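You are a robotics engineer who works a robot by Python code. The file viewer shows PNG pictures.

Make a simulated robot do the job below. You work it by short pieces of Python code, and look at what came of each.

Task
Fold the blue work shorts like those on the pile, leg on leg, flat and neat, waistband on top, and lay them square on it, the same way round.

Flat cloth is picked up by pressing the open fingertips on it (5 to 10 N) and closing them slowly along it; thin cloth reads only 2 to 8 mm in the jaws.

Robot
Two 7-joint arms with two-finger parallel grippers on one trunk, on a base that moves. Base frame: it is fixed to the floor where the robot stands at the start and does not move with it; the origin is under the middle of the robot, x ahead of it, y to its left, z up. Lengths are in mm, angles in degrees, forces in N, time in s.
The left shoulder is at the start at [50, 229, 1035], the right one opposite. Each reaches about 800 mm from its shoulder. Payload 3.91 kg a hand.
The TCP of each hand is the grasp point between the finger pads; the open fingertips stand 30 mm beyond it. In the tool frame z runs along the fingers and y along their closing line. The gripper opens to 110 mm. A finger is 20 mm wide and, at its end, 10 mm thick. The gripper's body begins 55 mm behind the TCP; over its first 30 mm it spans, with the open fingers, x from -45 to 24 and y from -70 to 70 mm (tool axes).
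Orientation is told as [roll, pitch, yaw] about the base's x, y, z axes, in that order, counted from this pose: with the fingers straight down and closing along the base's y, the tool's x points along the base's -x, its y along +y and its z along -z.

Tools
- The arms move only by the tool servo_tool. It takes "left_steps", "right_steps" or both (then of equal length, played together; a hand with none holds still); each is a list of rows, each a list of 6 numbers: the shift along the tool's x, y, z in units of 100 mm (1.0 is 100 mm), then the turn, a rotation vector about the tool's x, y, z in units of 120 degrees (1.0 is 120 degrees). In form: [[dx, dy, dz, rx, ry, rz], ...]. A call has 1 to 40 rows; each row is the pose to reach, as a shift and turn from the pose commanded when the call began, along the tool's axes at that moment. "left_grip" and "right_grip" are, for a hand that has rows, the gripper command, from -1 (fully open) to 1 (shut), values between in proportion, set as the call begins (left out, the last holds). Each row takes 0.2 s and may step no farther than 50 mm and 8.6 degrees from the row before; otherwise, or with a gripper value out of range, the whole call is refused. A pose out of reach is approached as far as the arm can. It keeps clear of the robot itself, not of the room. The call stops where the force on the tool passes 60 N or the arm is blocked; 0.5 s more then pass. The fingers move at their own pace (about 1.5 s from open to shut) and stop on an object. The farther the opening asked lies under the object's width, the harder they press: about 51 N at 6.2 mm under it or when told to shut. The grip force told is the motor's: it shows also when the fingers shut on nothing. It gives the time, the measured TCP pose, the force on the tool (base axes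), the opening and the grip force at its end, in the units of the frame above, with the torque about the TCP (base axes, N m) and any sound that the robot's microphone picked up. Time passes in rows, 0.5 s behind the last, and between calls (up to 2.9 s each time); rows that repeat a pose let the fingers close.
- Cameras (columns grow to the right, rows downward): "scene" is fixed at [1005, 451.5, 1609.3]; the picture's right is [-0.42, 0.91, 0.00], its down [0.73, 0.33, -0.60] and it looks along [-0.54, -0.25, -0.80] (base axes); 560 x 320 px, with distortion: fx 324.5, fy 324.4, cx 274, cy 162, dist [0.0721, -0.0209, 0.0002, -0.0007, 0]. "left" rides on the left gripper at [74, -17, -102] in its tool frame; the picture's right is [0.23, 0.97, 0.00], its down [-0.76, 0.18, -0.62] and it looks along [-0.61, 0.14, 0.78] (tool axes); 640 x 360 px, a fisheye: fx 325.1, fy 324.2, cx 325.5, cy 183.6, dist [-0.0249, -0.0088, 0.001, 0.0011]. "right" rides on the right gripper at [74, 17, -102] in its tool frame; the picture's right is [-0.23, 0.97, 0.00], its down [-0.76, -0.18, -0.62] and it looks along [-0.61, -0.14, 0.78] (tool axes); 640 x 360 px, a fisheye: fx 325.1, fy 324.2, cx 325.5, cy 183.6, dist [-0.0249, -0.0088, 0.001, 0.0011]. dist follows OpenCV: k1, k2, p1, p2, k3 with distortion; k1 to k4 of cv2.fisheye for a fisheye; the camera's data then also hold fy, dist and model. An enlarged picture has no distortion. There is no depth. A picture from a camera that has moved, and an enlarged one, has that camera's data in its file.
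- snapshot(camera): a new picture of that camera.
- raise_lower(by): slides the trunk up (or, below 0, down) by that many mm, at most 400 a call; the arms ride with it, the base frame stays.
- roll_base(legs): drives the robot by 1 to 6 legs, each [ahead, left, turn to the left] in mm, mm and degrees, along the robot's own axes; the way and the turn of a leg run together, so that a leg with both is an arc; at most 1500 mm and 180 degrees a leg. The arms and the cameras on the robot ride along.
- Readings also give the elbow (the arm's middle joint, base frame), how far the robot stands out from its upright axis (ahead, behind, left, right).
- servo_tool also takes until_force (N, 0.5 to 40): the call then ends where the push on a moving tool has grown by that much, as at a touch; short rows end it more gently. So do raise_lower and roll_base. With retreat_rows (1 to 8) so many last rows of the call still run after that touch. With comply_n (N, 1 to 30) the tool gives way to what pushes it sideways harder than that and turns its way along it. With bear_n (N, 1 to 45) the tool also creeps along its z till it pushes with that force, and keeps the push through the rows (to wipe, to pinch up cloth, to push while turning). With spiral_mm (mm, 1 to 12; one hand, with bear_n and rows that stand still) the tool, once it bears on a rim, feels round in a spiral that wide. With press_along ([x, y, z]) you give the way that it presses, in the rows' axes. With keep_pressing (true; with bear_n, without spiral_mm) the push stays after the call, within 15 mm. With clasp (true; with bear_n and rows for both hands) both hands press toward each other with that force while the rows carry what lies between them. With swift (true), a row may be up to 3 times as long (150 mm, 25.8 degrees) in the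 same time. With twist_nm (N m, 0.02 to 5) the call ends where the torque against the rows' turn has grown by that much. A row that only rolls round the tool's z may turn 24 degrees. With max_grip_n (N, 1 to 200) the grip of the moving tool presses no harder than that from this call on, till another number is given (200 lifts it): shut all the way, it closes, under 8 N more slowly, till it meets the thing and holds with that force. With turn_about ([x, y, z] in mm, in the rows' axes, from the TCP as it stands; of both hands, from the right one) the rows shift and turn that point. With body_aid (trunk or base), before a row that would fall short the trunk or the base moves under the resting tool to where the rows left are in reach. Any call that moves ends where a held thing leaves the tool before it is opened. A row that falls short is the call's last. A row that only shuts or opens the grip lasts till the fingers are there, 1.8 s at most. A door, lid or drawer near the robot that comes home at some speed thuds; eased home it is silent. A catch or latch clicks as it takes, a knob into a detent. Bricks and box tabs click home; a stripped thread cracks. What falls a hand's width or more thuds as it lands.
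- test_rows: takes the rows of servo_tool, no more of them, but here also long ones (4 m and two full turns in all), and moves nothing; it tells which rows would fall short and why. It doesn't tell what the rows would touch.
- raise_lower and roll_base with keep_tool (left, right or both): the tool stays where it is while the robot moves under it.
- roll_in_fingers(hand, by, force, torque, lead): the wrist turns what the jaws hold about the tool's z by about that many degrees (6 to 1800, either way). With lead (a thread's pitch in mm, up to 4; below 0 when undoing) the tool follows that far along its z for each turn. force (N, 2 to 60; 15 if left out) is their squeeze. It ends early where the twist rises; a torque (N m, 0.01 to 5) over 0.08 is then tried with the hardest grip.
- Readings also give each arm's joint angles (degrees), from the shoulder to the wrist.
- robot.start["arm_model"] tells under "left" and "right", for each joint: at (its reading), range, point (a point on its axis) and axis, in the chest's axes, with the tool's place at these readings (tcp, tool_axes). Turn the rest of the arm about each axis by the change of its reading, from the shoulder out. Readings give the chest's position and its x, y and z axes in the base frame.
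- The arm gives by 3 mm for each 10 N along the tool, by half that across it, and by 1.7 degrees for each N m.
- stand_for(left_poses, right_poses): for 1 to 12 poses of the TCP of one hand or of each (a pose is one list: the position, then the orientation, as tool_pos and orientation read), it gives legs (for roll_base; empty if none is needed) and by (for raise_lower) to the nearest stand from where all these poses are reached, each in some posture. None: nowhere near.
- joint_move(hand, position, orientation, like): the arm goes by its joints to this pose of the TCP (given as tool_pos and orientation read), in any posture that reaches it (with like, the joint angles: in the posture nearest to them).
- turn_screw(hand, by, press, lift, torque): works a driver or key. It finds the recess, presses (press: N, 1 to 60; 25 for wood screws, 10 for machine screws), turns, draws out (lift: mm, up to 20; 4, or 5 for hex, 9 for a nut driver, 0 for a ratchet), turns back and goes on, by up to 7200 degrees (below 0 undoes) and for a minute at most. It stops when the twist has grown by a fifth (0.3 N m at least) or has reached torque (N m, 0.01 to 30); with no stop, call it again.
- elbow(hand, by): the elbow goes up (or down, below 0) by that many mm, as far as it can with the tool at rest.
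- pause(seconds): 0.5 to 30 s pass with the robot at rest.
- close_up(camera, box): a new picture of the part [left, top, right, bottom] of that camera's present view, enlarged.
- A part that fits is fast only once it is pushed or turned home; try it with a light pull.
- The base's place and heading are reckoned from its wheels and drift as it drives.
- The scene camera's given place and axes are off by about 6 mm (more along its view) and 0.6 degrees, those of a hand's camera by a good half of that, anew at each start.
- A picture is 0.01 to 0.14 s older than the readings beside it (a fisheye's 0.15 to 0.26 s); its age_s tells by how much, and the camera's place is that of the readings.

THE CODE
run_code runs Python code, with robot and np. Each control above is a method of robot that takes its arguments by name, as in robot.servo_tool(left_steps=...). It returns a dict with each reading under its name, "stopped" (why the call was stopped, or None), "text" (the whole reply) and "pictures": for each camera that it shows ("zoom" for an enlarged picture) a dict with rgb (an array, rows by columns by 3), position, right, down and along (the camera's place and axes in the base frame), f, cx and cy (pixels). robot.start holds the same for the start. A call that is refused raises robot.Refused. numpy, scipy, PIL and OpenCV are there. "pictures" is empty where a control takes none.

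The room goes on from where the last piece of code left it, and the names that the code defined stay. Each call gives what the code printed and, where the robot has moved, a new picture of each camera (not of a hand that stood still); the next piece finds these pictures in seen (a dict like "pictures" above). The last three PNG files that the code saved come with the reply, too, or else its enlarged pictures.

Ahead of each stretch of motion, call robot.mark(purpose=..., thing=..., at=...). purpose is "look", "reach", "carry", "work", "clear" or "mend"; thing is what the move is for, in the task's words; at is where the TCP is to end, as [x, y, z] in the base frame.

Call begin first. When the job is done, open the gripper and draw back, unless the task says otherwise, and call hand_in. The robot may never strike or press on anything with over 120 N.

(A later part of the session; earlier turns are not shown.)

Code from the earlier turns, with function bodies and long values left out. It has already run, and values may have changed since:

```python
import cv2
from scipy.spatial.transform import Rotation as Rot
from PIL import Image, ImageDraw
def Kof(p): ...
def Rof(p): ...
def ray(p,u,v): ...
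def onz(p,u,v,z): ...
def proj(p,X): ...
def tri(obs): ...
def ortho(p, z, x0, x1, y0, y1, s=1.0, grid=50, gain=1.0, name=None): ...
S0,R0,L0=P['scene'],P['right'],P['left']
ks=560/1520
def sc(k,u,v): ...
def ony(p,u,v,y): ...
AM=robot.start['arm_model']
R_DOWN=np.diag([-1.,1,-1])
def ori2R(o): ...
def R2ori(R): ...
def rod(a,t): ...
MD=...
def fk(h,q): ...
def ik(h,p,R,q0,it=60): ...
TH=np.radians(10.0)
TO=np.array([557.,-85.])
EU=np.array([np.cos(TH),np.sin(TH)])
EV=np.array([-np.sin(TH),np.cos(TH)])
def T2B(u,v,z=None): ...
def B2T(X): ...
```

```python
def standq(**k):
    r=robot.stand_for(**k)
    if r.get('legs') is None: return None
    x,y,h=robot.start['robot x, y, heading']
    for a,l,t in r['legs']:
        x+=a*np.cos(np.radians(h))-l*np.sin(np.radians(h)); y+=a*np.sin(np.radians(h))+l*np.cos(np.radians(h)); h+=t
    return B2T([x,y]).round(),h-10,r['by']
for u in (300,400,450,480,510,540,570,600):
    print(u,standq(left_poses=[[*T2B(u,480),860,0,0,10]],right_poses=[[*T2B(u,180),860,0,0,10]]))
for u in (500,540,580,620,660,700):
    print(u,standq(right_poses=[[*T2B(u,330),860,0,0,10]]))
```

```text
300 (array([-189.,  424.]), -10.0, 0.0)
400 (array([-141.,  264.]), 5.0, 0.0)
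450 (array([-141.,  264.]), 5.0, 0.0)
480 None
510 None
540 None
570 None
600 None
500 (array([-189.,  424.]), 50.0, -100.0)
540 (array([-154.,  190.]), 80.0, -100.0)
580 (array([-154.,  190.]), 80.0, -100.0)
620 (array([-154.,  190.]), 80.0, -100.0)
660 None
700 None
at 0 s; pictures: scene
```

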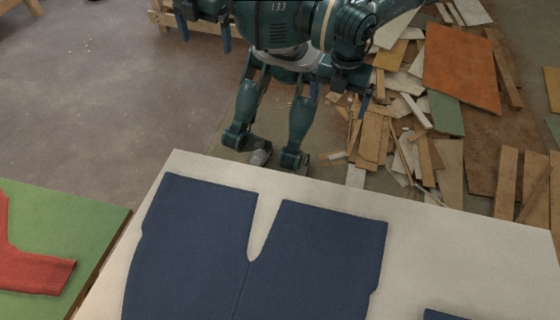

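```python
def moved_cam(p,bu,bv,hd,dz=0):
    b=T2B(bu,bv);Rz=Rot.from_euler('z',hd+10,degrees=True).as_matrix();q=dict(p)
    q['position']=Rz@(np.array(p['position'])-[-2.8,0,0])+[b[0],b[1],dz]
    for k in('right','down','along'):q[k]=Rz@np.array(p[k])
    return q
pile=[(273,727),(581,735),(581,1010),(285,1010)]
sh=[(89,16),(87,290),(275,323),(88,362),(89,639),(400,610),(610,540),(610,110),(400,40)]
def drawpoly(D,p,poly,z,col,k=1):
    pts=[]
    for a,b in zip(poly,poly[1:]+poly[:1]):
        for t in np.linspace(0,1,12): pts.append(T2B(a[0]+(b[0]-a[0])*t,a[1]+(b[1]-a[1])*t,z))
    uv=proj(p,np.array(pts))*k
    D.line([tuple(x) for x in uv],fill=col,width=2)
out=Image.new('RGB',(1280,360*3))
for i,c in enumerate([(-180,400,0,0),(-180,400,0,100),(-180,420,15,100)]):
    for j,p in enumerate((L0,R0)):
        I=Image.fromarray(p['rgb']);D=ImageDraw.Draw(I);q=moved_cam(p,*c)
        drawpoly(D,q,pile,860,'red');drawpoly(D,q,sh,830,'lime');out.paste(I,(640*j,360*i))
out.save('o1.png')
```

```text
at 0 s; pictures: o1.png
```

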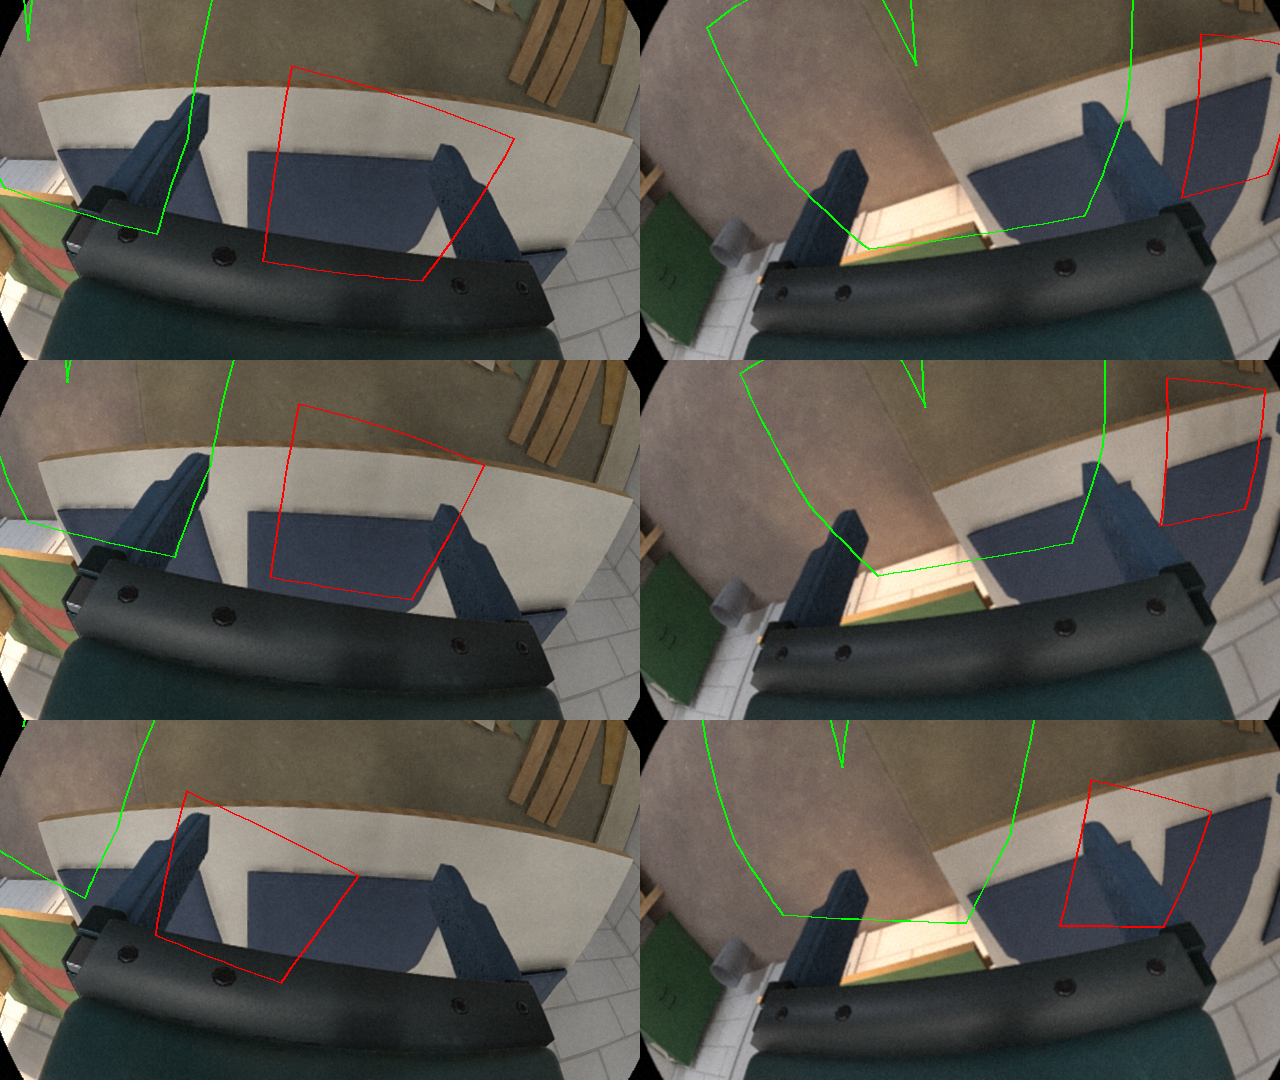

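```python
robot.mark(purpose='reach',thing='blue work shorts',at=[665,700,1169])
r=robot.raise_lower(by=100)
r=robot.roll_base(legs=[[333,249,10]])
print(r['text'])
```

```text
time: 4.7
left_tool_pos: [663.0, 693.5, 1169.2]
left_orientation: [0.2, 0.4, 10.0]
left_force: [0.1, 0.2, -0.5]
left_moment: [-0.02, 0.02, 0.01]
left_finger_gap: 110.0
left_grip_force: 0.0
left_joint angles: [-19.7, 132.1, 31.1, 92.3, 129.4, -93.0, 22.5]
left_elbow: [369.2, 743.1, 1331.9]
right_tool_pos: [715.9, 341.0, 1242.0]
right_orientation: [0.0, 0.1, 9.9]
right_force: [0.0, 0.0, -0.3]
right_moment: [-0.01, 0.0, 0.0]
right_finger_gap: 110.0
right_grip_force: 0.0
right_joint angles: [143.2, 5.8, -112.9, 70.1, -35.8, 97.1, -123.9]
right_elbow: [586.0, 75.8, 1379.0]
trunk travel left (down, up): [-355.0, 148.0]
robot x, y, heading: [308.8, 272.6, 9.3]
stands out: [460.0, 300.0, 520.0, 320.0]
chest position: [306.9, 274.1, 1135.3]
chest axes: [[0.9862, 0.1656, 0.0003], [-0.1656, 0.9862, 0.0004], [-0.0002, -0.0004, 1.0]]
at 5 s; pictures: scene, right, left
```

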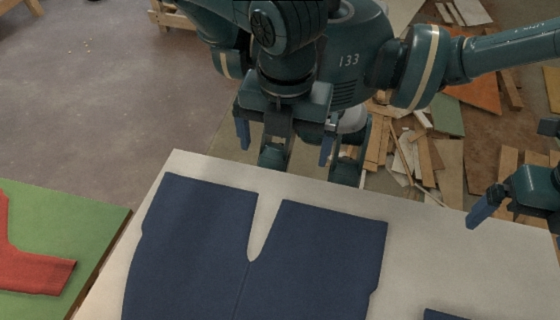

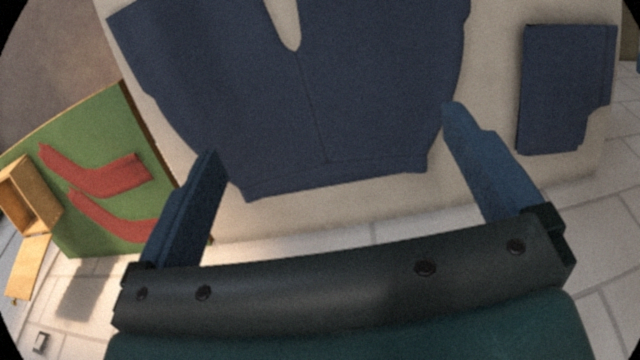

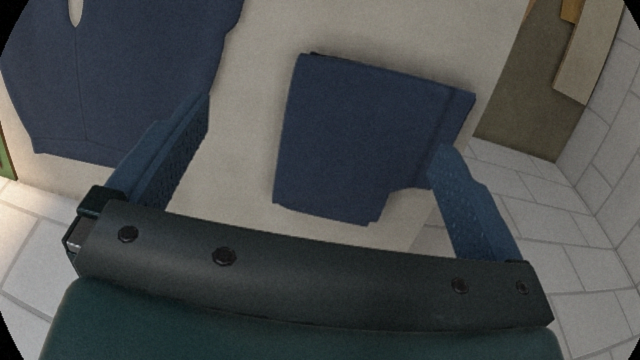

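```python
L1,R1,S1=seen['left'],seen['right'],seen['scene']
def orthoT(p,z,u0,u1,v0,v1,s=1.0,grid=50,gain=1.0,name=None,gamma=1.0):
    us=u1-(np.arange(int((u1-u0)*s))+.5)/s; vs=v1-(np.arange(int((v1-v0)*s))+.5)/s
    U,V=np.meshgrid(us,vs,indexing='ij')
    X=TO[0]+U*EU[0]+V*EV[0];Y=TO[1]+U*EU[1]+V*EV[1]
    uv=proj(p,np.stack([X,Y,np.full_like(X,z)],-1)).astype(np.float32)
    im=cv2.remap(p['rgb'],uv[...,0],uv[...,1],cv2.INTER_CUBIC)
    im=np.clip(255*(im.astype(float)*gain/255)**gamma,0,255).astype(np.uint8)
    I=Image.fromarray(im);D=ImageDraw.Draw(I,'RGBA')
    if grid:
        for x in range(int(np.ceil(u0/grid))*grid,int(u1),grid):
            D.line([(0,(u1-x)*s),(I.width,(u1-x)*s)],fill=(255,255,0,45)); D.text((2,(u1-x)*s),str(x),fill=(255,0,0,255))
        for y in range(int(np.ceil(v0/grid))*grid,int(v1),grid):
            D.line([((v1-y)*s,0),((v1-y)*s,I.height)],fill=(255,255,0,45)); D.text(((v1-y)*s+1,2),str(y),fill=(255,0,0,255))
    if name: I.save(name)
    return I
def avg(cam,n=6):
    ps=[robot.snapshot(camera=cam)['pictures'][cam] for _ in range(n)]
    q=dict(ps[-1]);q['rgb']=np.mean([p['rgb'].astype(float) for p in ps],0).round().astype(np.uint8);return q
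L1=avg('left');R1=avg('right')
orthoT(R1,830,0,720,-50,1100,1.3,50,1.7,'o1.png')
orthoT(L1,830,0,720,-50,1100,1.3,50,1.7,'o2.png')
z=robot.close_up(camera='left',box=[255,35,495,240])['pictures']['zoom']
Image.fromarray(np.clip(z['rgb']*2.0,0,255).astype(np.uint8)).resize((z['rgb'].shape[1]*2,z['rgb'].shape[0]*2),Image.LANCZOS).save('o3.png');print(z['rgb'].shape)
```

```text
(640, 640, 3)
at 5 s; pictures: o1.png, o2.png, o3.png
```

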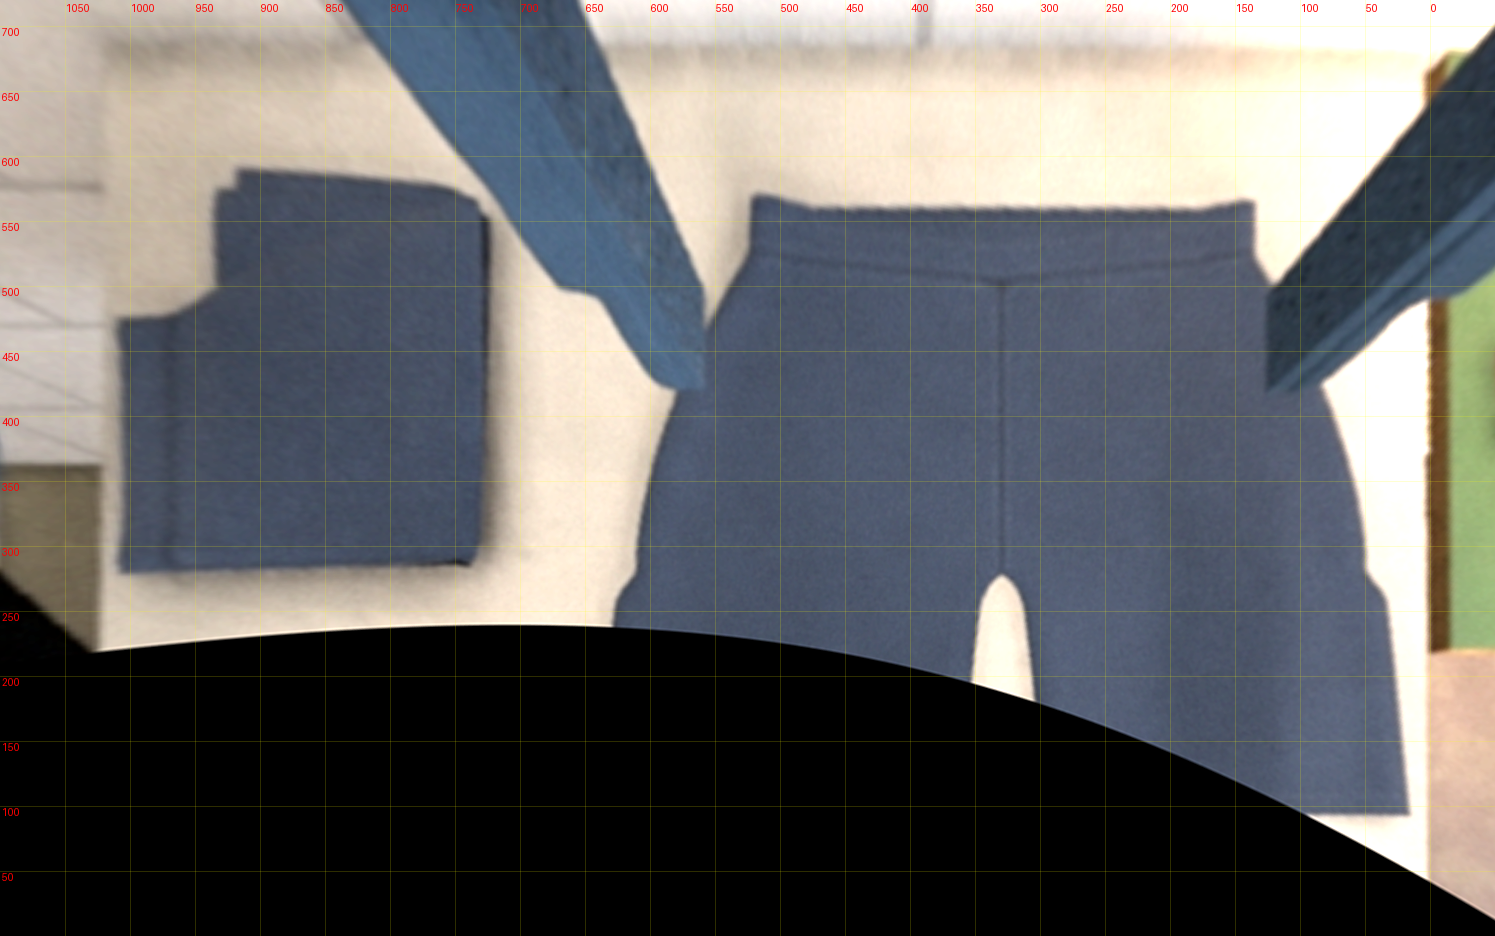

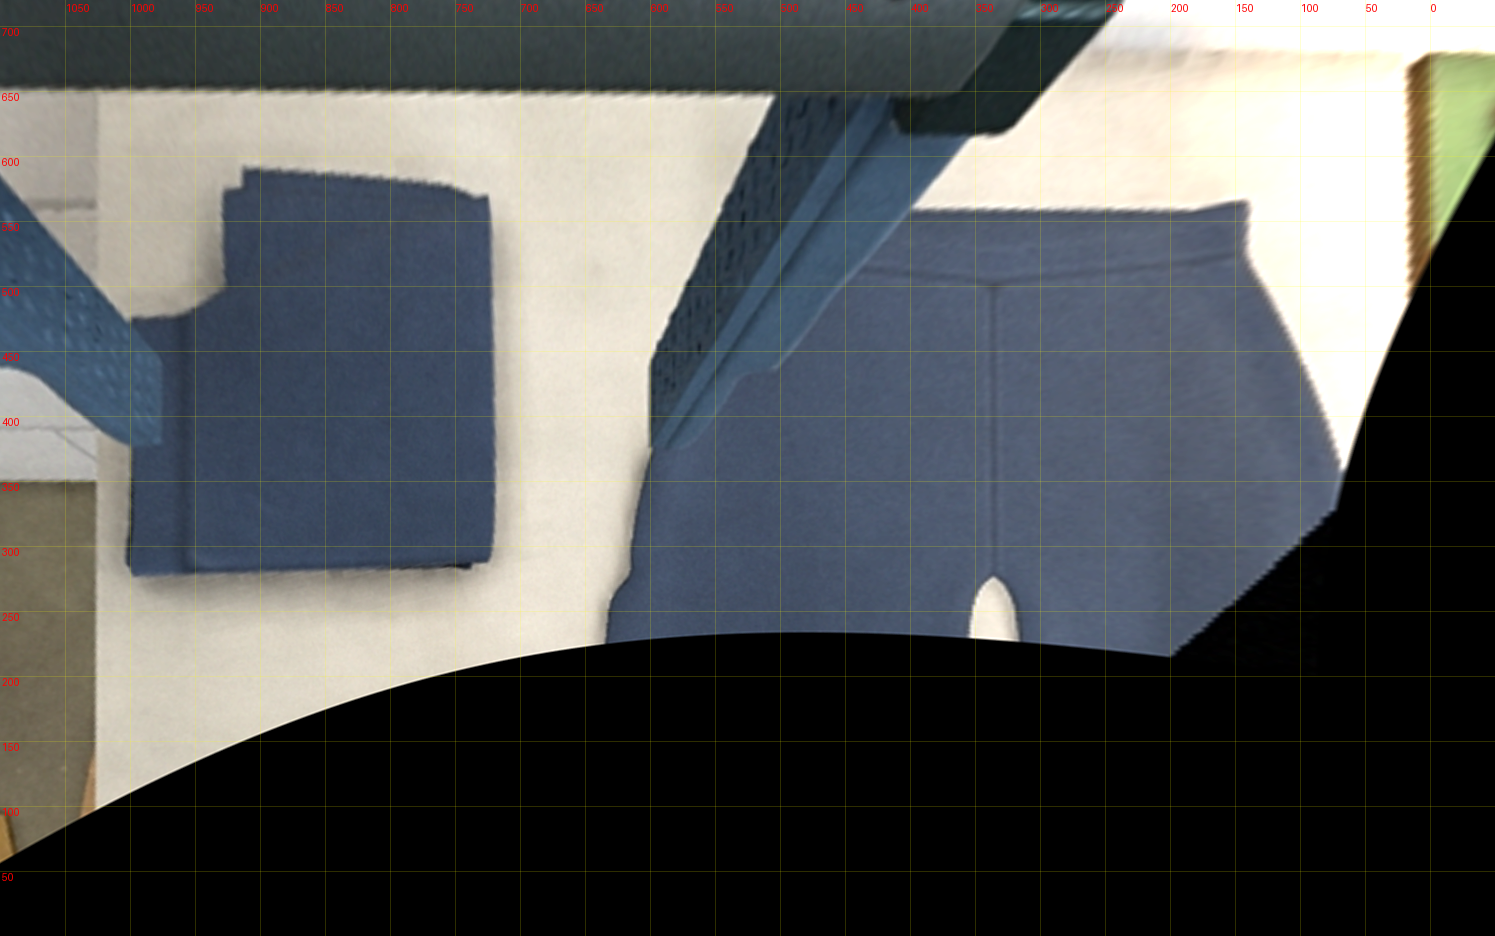

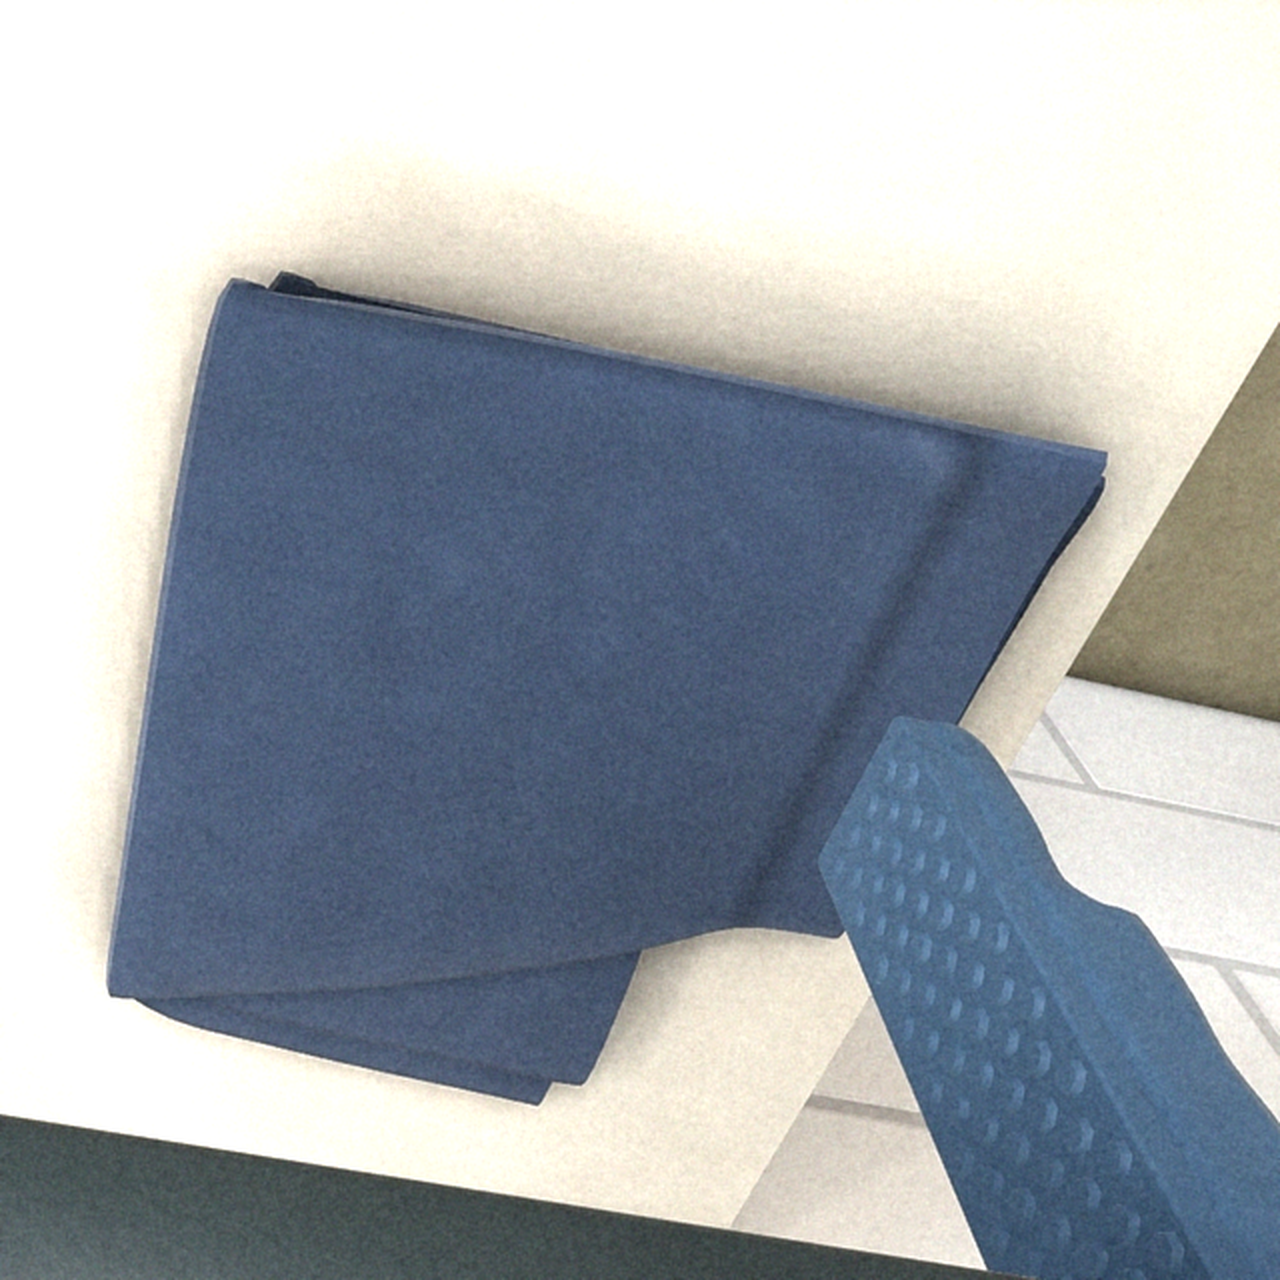

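```python
def zoom(cam,box,name,gain=1.8,k=2):
    z=robot.close_up(camera=cam,box=box)['pictures']['zoom']
    Image.fromarray(np.clip(z['rgb']*gain,0,255).astype(np.uint8)).resize((int(z['rgb'].shape[1]*k),int(z['rgb'].shape[0]*k)),Image.LANCZOS).save(name)
    return z
ZR1=zoom('right',[490,5,640,170],'o1.png',2.2)
ZR2=zoom('right',[220,10,460,230],'o2.png',2.2)
ZR3=zoom('right',[90,0,230,140],'o3.png',2.2)
ZL1=robot.close_up(camera='left',box=[255,35,495,240])['pictures']['zoom']
```

```text
at 5 s; pictures: o1.png, o2.png, o3.png
```

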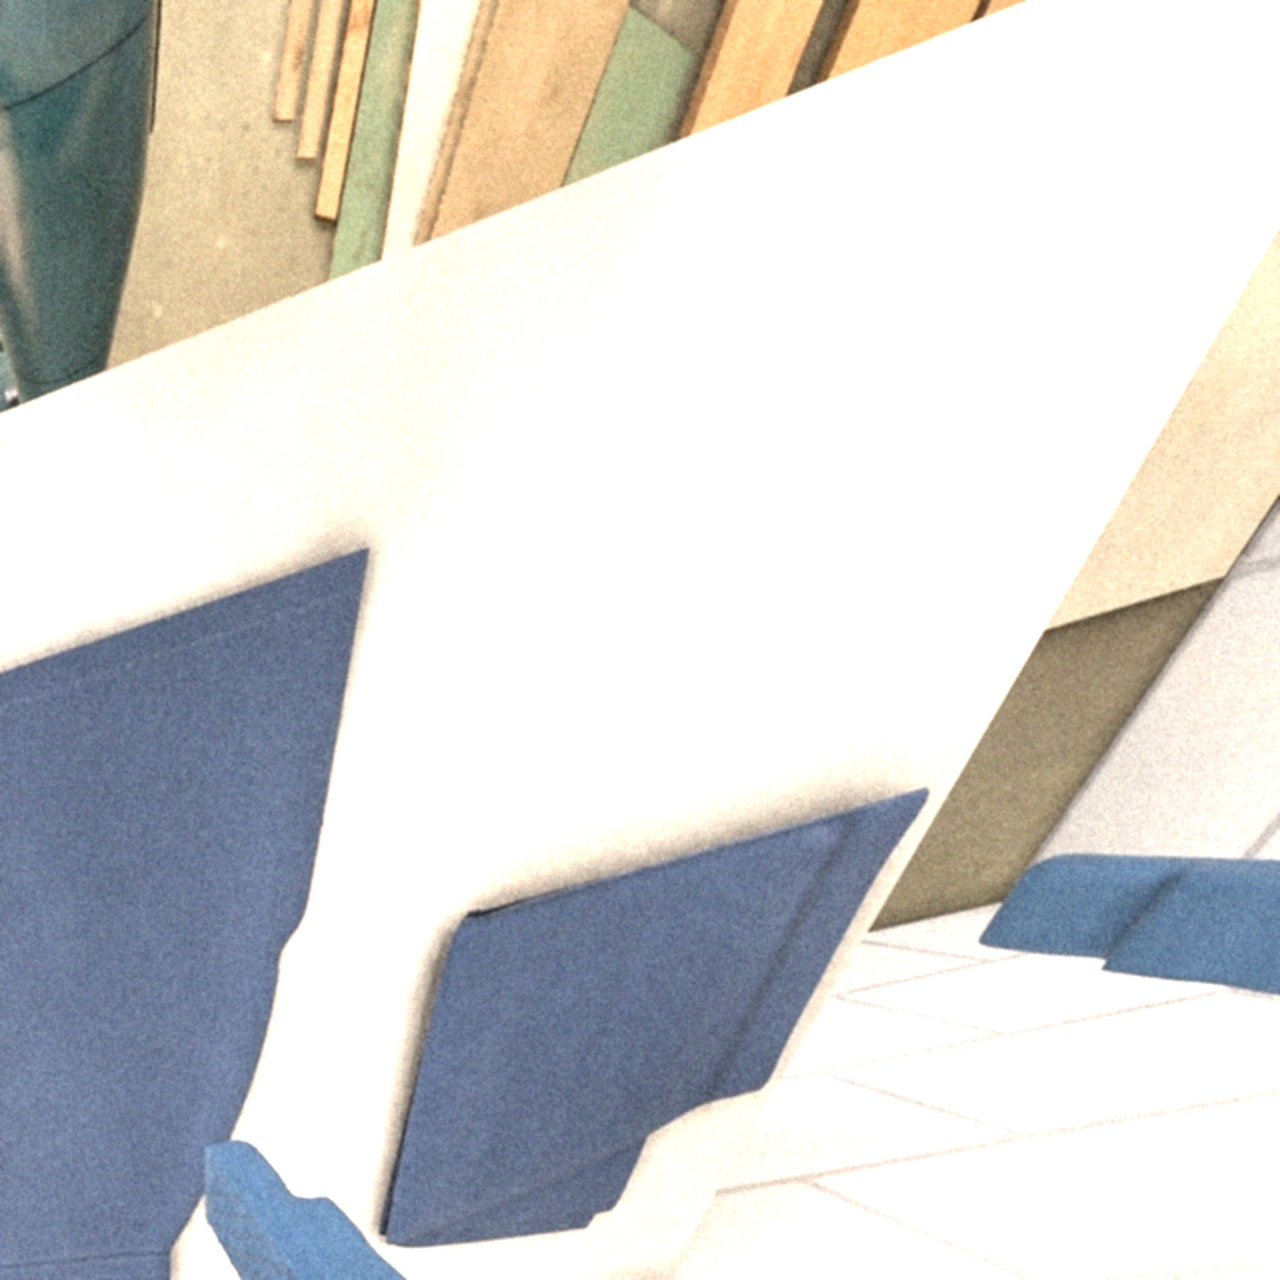

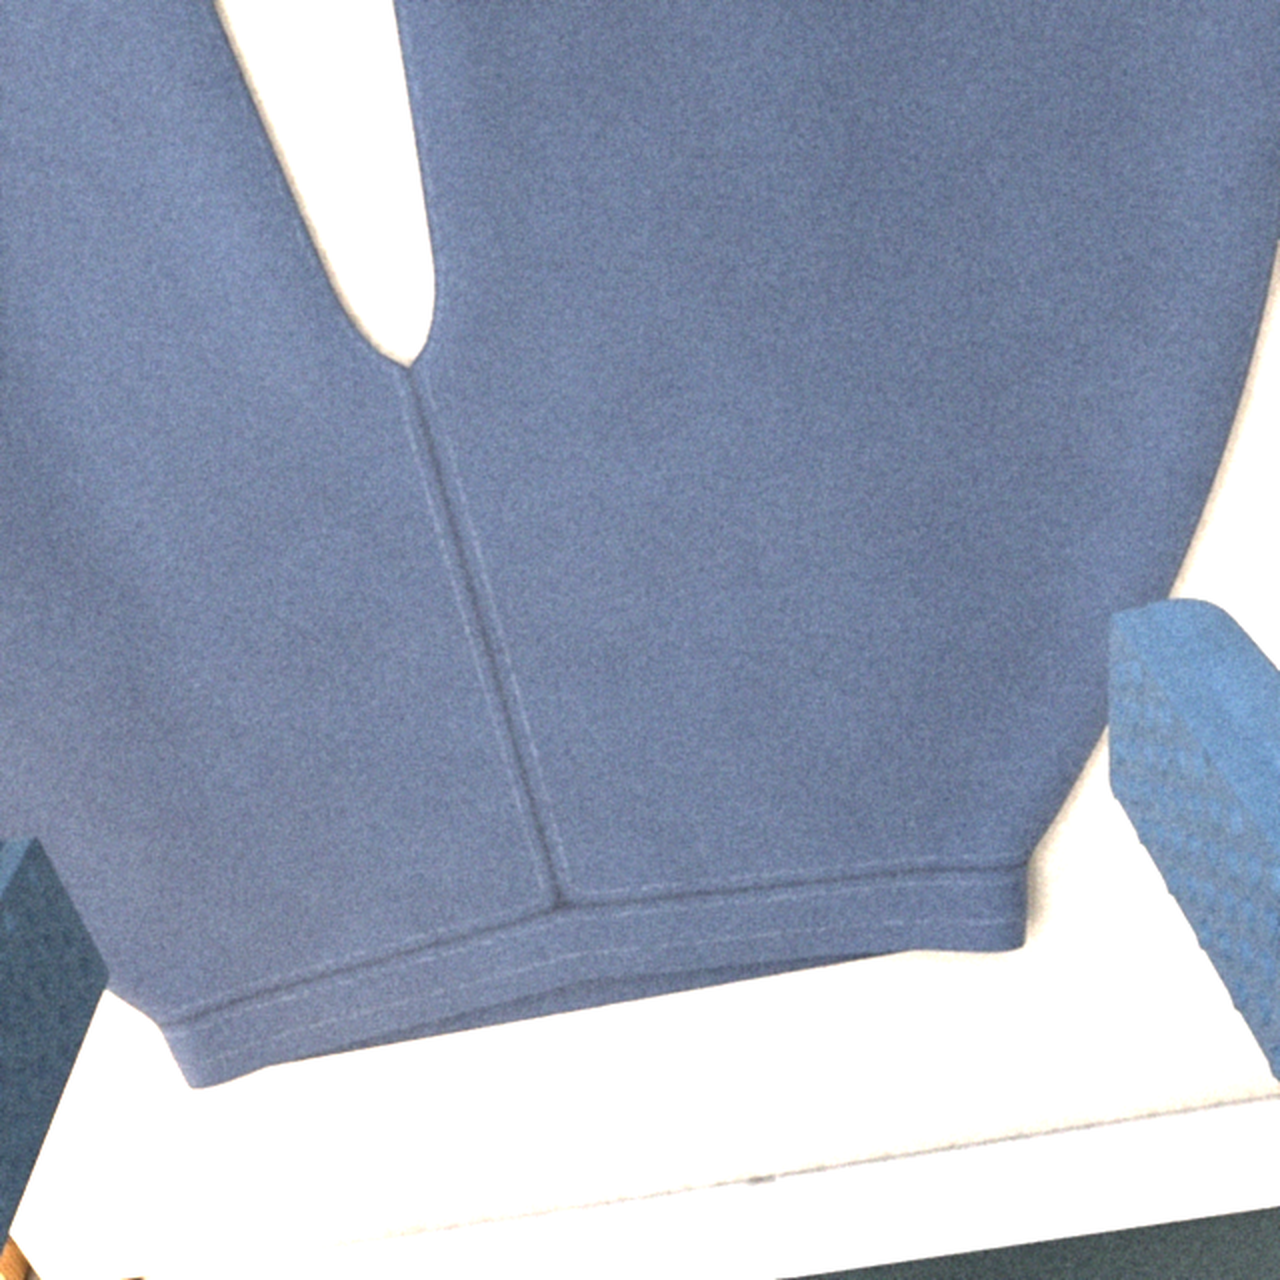

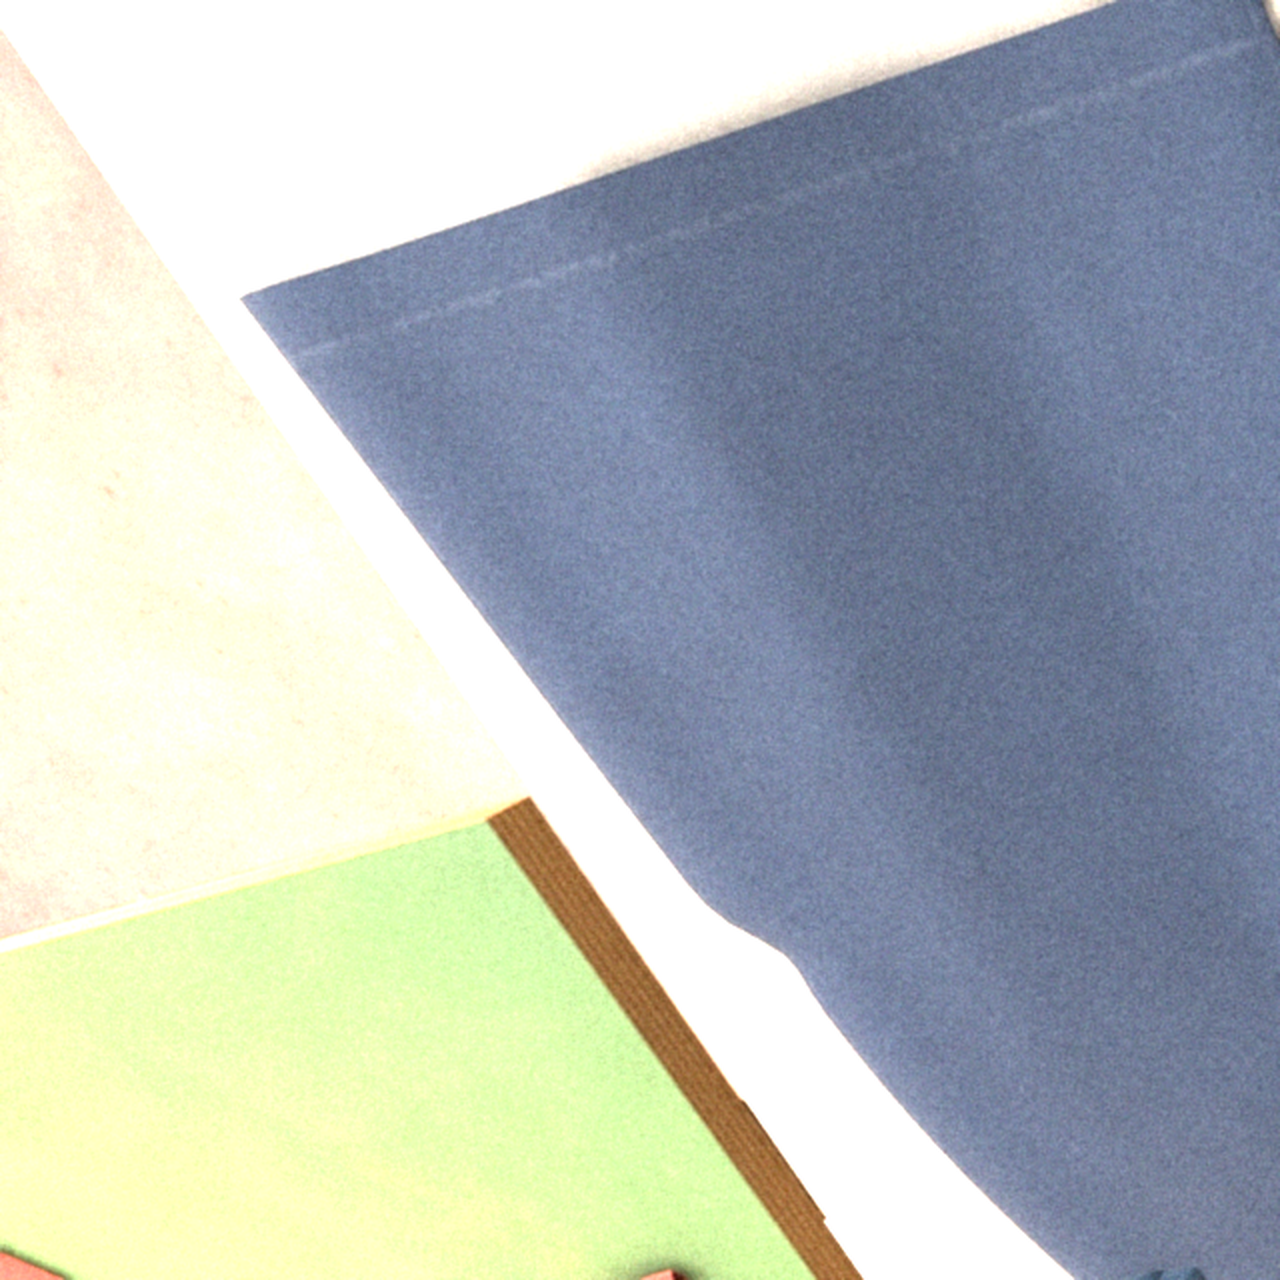

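```python
def h2(u,v): return ((u+.5)/2-.5,(v+.5)/2-.5)
def triT(obs):
    X,e=tri(obs);return B2T(X).round(1),e
print('waist near top',triT([(ZL1,*h2(1106,452)),(ZR1,*h2(928,791))]))
print('waist far top',triT([(ZL1,*h2(843,937)),(ZR1,*h2(765,1088))]))
print('hem far 1',triT([(ZL1,*h2(585,1085)),(ZR1,*h2(612,1210))]))
print('hem far 2',triT([(ZL1,*h2(540,1104)),(ZR1,*h2(588,1227))]))
print('fold far',triT([(ZL1,*h2(110,995)),(ZR1,*h2(388,1243))]))
print('fold near',triT([(ZL1,*h2(232,280)),(ZR1,*h2(465,918))]))
print('seam/waist',triT([(ZL1,*h2(735,927)),(ZR1,*h2(712,1100))]))
for z in (828,845,855,865):
    print(z,[B2T(onz(ZL1,*h2(*q),z))[:2].round() for q in [(1106,452),(843,937),(585,1085),(540,1104),(110,995),(232,280),(283,272)]])
print('crotch',B2T(onz(ZR2,*h2(410,365),832)),'waist R',B2T(onz(ZR2,*h2(195,1087),832)),'waist L',B2T(onz(ZR2,*h2(1024,946),832)),'wb R',B2T(onz(ZR2,*h2(160,1025),832)),'wb L',B2T(onz(ZR2,*h2(1028,862),832)),'wb c',B2T(onz(ZR2,*h2(558,905),832)))
print('hem R',B2T(onz(ZR3,*h2(242,298),832)),'hem L',B2T(onz(ZR1,*h2(369,548),832)))
ZS=zoom('scene',[130,140,410,320],'o1.png',1.6)
ZS2=zoom('scene',[400,270,500,320],'o2.png',1.6)
```

```text
waist near top (array([274.9, 989. , 846.6]), [2.2, 2.2])
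waist far top (array([465.5, 993.6, 845.6]), [0.6, 0.6])
hem far 1 (array([569.6, 927.3, 837.4]), [0.2, 0.2])
hem far 2 (array([584.9, 912.4, 837.3]), [0.3, 0.3])
fold far (array([556.7, 726.5, 843.7]), [0.7, 0.7])
fold near (array([282.9, 725.8, 849.4]), [0.3, 0.3])
seam/waist (array([461.2, 945.7, 856.5]), [0.3, 0.3])
828 [array([ 277., 1000.]), array([ 477., 1004.]), array([578., 931.]), array([593., 916.]), array([572., 726.]), array([288., 726.]), array([283., 740.])]
845 [array([273., 990.]), array([465., 994.]), array([562., 924.]), array([577., 909.]), array([557., 727.]), array([284., 726.]), array([279., 739.])]
855 [array([271., 984.]), array([458., 987.]), array([553., 919.]), array([567., 905.]), array([547., 727.]), array([281., 726.]), array([276., 739.])]
865 [array([268., 978.]), array([451., 981.]), array([544., 915.]), array([558., 901.]), array([538., 727.]), array([278., 726.]), array([273., 739.])]
crotch [277.87666081 330.86305099 832.        ] waist R [564.59185703 138.7075357  832.        ] waist L [569.78807222 522.24222519 832.        ] wb R [525.40619149 137.50320457 832.        ] wb L [525.81796624 525.32584613 832.        ] wb c [502.19894103 329.2252476  832.        ]
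hem R [ 93.85267689  17.69072863 832.        ] hem L [ 92.51567876 643.18365979 832.        ]
at 5 s; pictures: o1.png, o2.png
```

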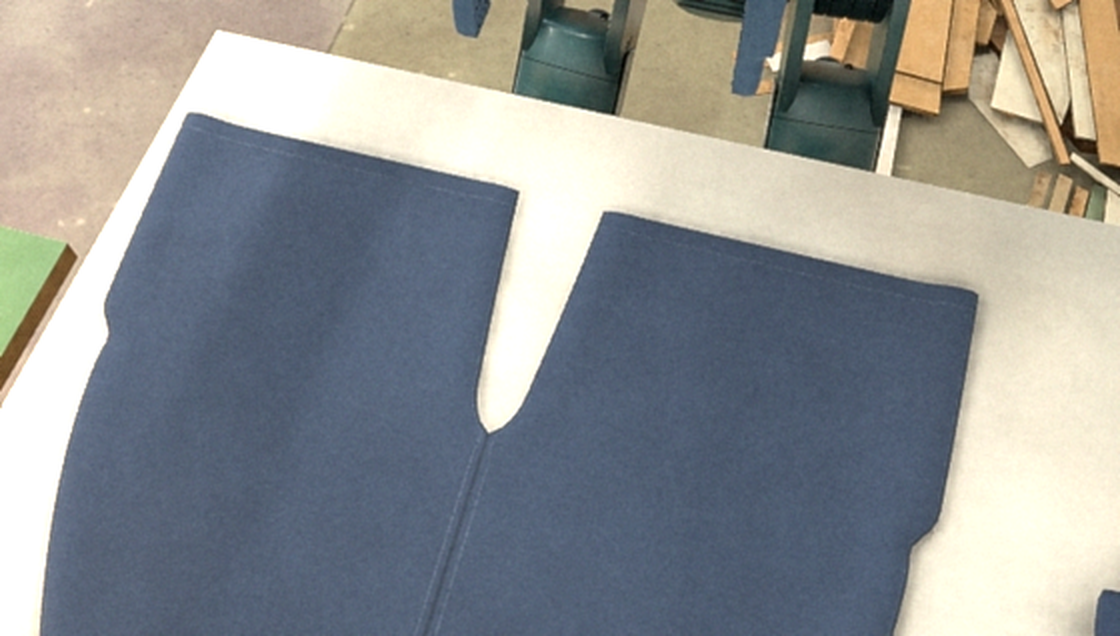

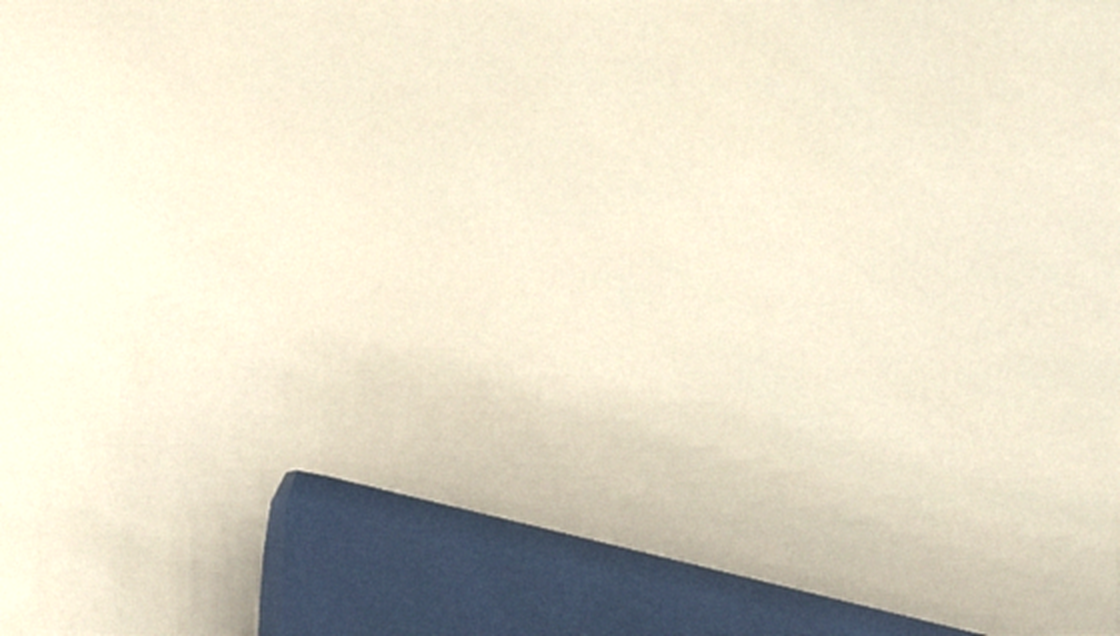

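```python
ZF=robot.close_up(camera='right',box=[440,0,640,120])['pictures']['zoom']
ZF2=robot.close_up(camera='left',box=[380,0,640,120])['pictures']['zoom']
a=orthoT(ZF,10,-700,500,-100,1700,0.7,100,1.5,'o1.png')
b=orthoT(S0,10,-700,500,-100,1700,0.7,100,1.5,'o2.png')
c=orthoT(ZF2,10,-700,500,-100,1700,0.7,100,1.5,'o3.png')
STATE=r
def standq(**k):
    r=robot.stand_for(**k)
    if r.get('legs') is None: return None
    x,y,h=STATE['robot x, y, heading']
    for a,l,t in r['legs']:
        x+=a*np.cos(np.radians(h))-l*np.sin(np.radians(h)); y+=a*np.sin(np.radians(h))+l*np.cos(np.radians(h)); h+=t
    return B2T([x,y]).round(),round(h-10),r['by']
for v in (740,860,980):
    print(v,standq(right_poses=[[*T2B(535,v),900,0,0,10]],left_poses=[[*T2B(300,v),900,0,0,10]]))
    print(v,standq(left_poses=[[*T2B(535,v),900,0,0,10]],right_poses=[[*T2B(300,v),900,0,0,10]]))
```

```text
740 None
740 None
860 None
860 None
980 None
980 None
at 5 s; pictures: scene, o1.png, o2.png, o3.png
```

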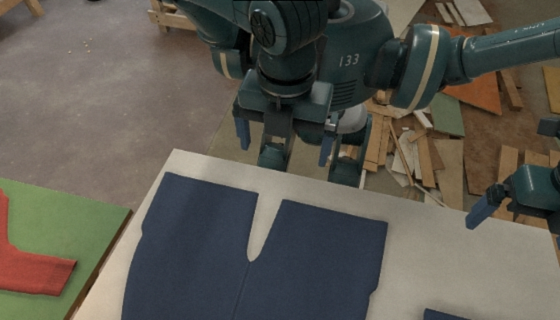

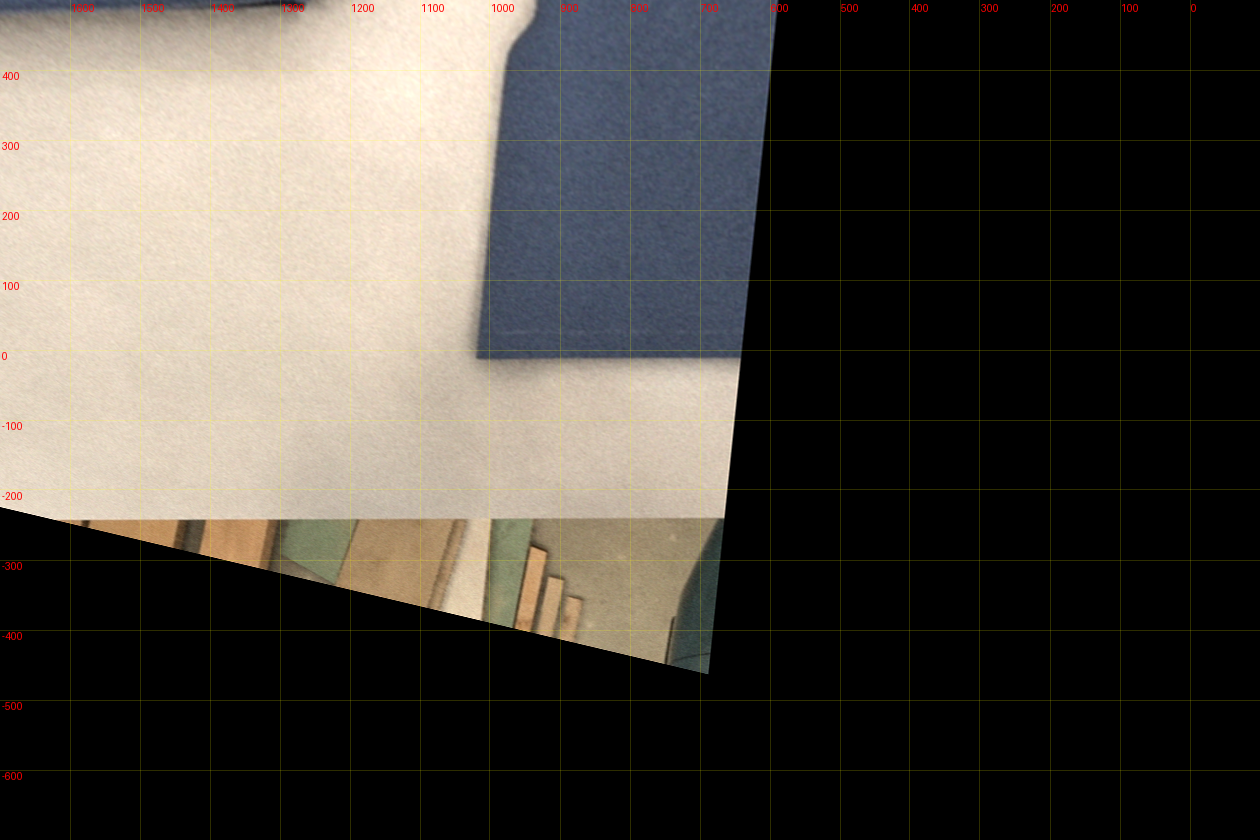

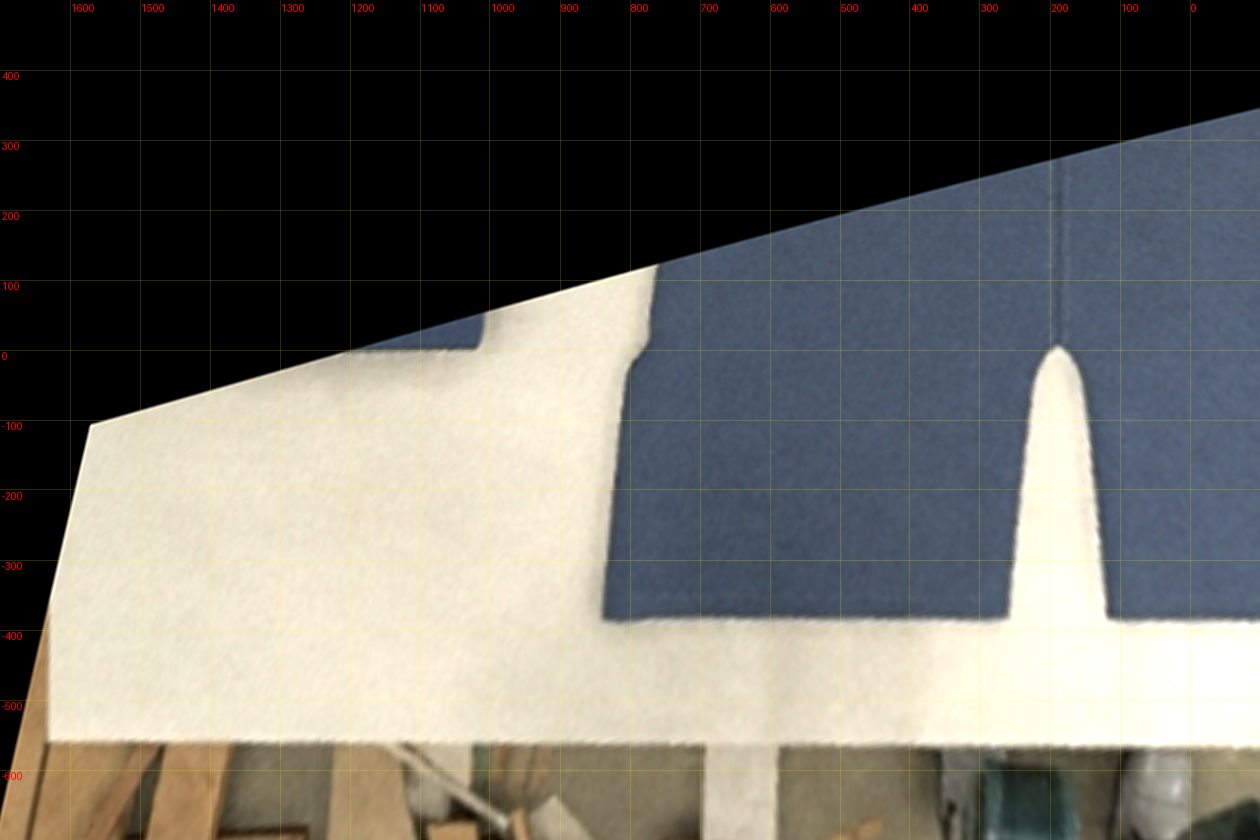

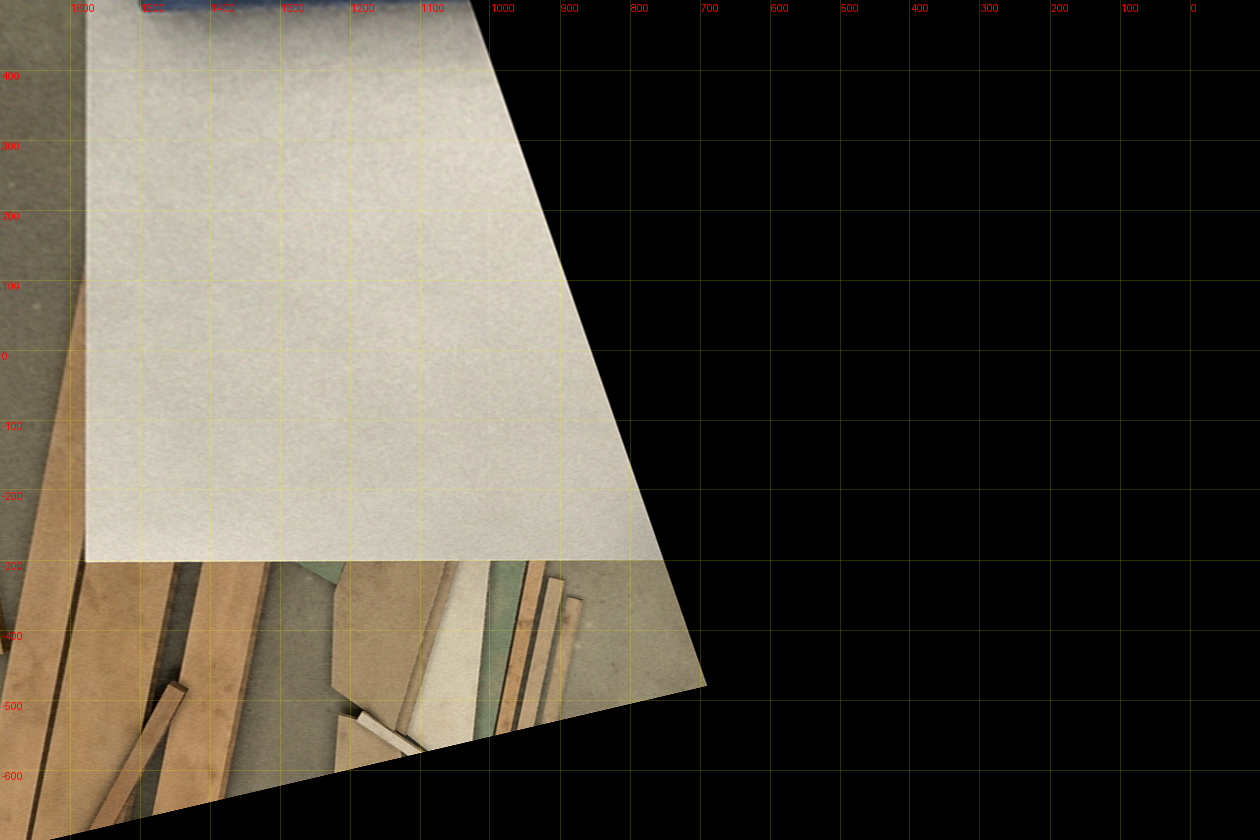

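```python
for v in (740,860,980,1100,1200,1300):
    print(v,'R',standq(right_poses=[[*T2B(480,v),900,0,0,10]]),'L',standq(left_poses=[[*T2B(500,v),900,0,0,10]]),'both',standq(left_poses=[[*T2B(300,v+130),900,0,0,10]],right_poses=[[*T2B(300,v-130),900,0,0,10]]))
```

```text
740 R (array([-181.,  470.]), 89, 0.0) L (array([-180.,  620.]), -61, -200.0) both (array([-180.,  620.]), -1, 0.0)
860 R (array([-180.,  620.]), 89, 0.0) L (array([-180.,  620.]), -61, -200.0) both (array([-180.,  620.]), 14, 0.0)
980 R (array([-180.,  620.]), 89, 0.0) L (array([-180.,  620.]), -61, -200.0) both (array([-180.,  620.]), 14, 0.0)
1100 R None L None both None
1200 R None L None both None
1300 R None L None both None
at 5 s; pictures: scene
```

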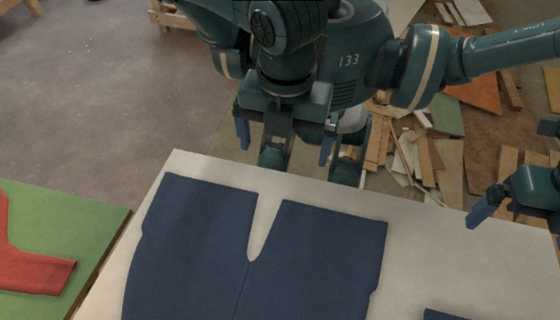

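```python
ZF3=zoom('left',[130,0,500,100],'o1.png',1.8,1.8)
ZF4=zoom('right',[150,0,520,100],'o2.png',1.8,1.8)
c=orthoT(ZF3,10,-700,300,-100,1300,0.8,100,1.8,'o3.png')
```

```text
at 5 s; pictures: o1.png, o2.png, o3.png
```

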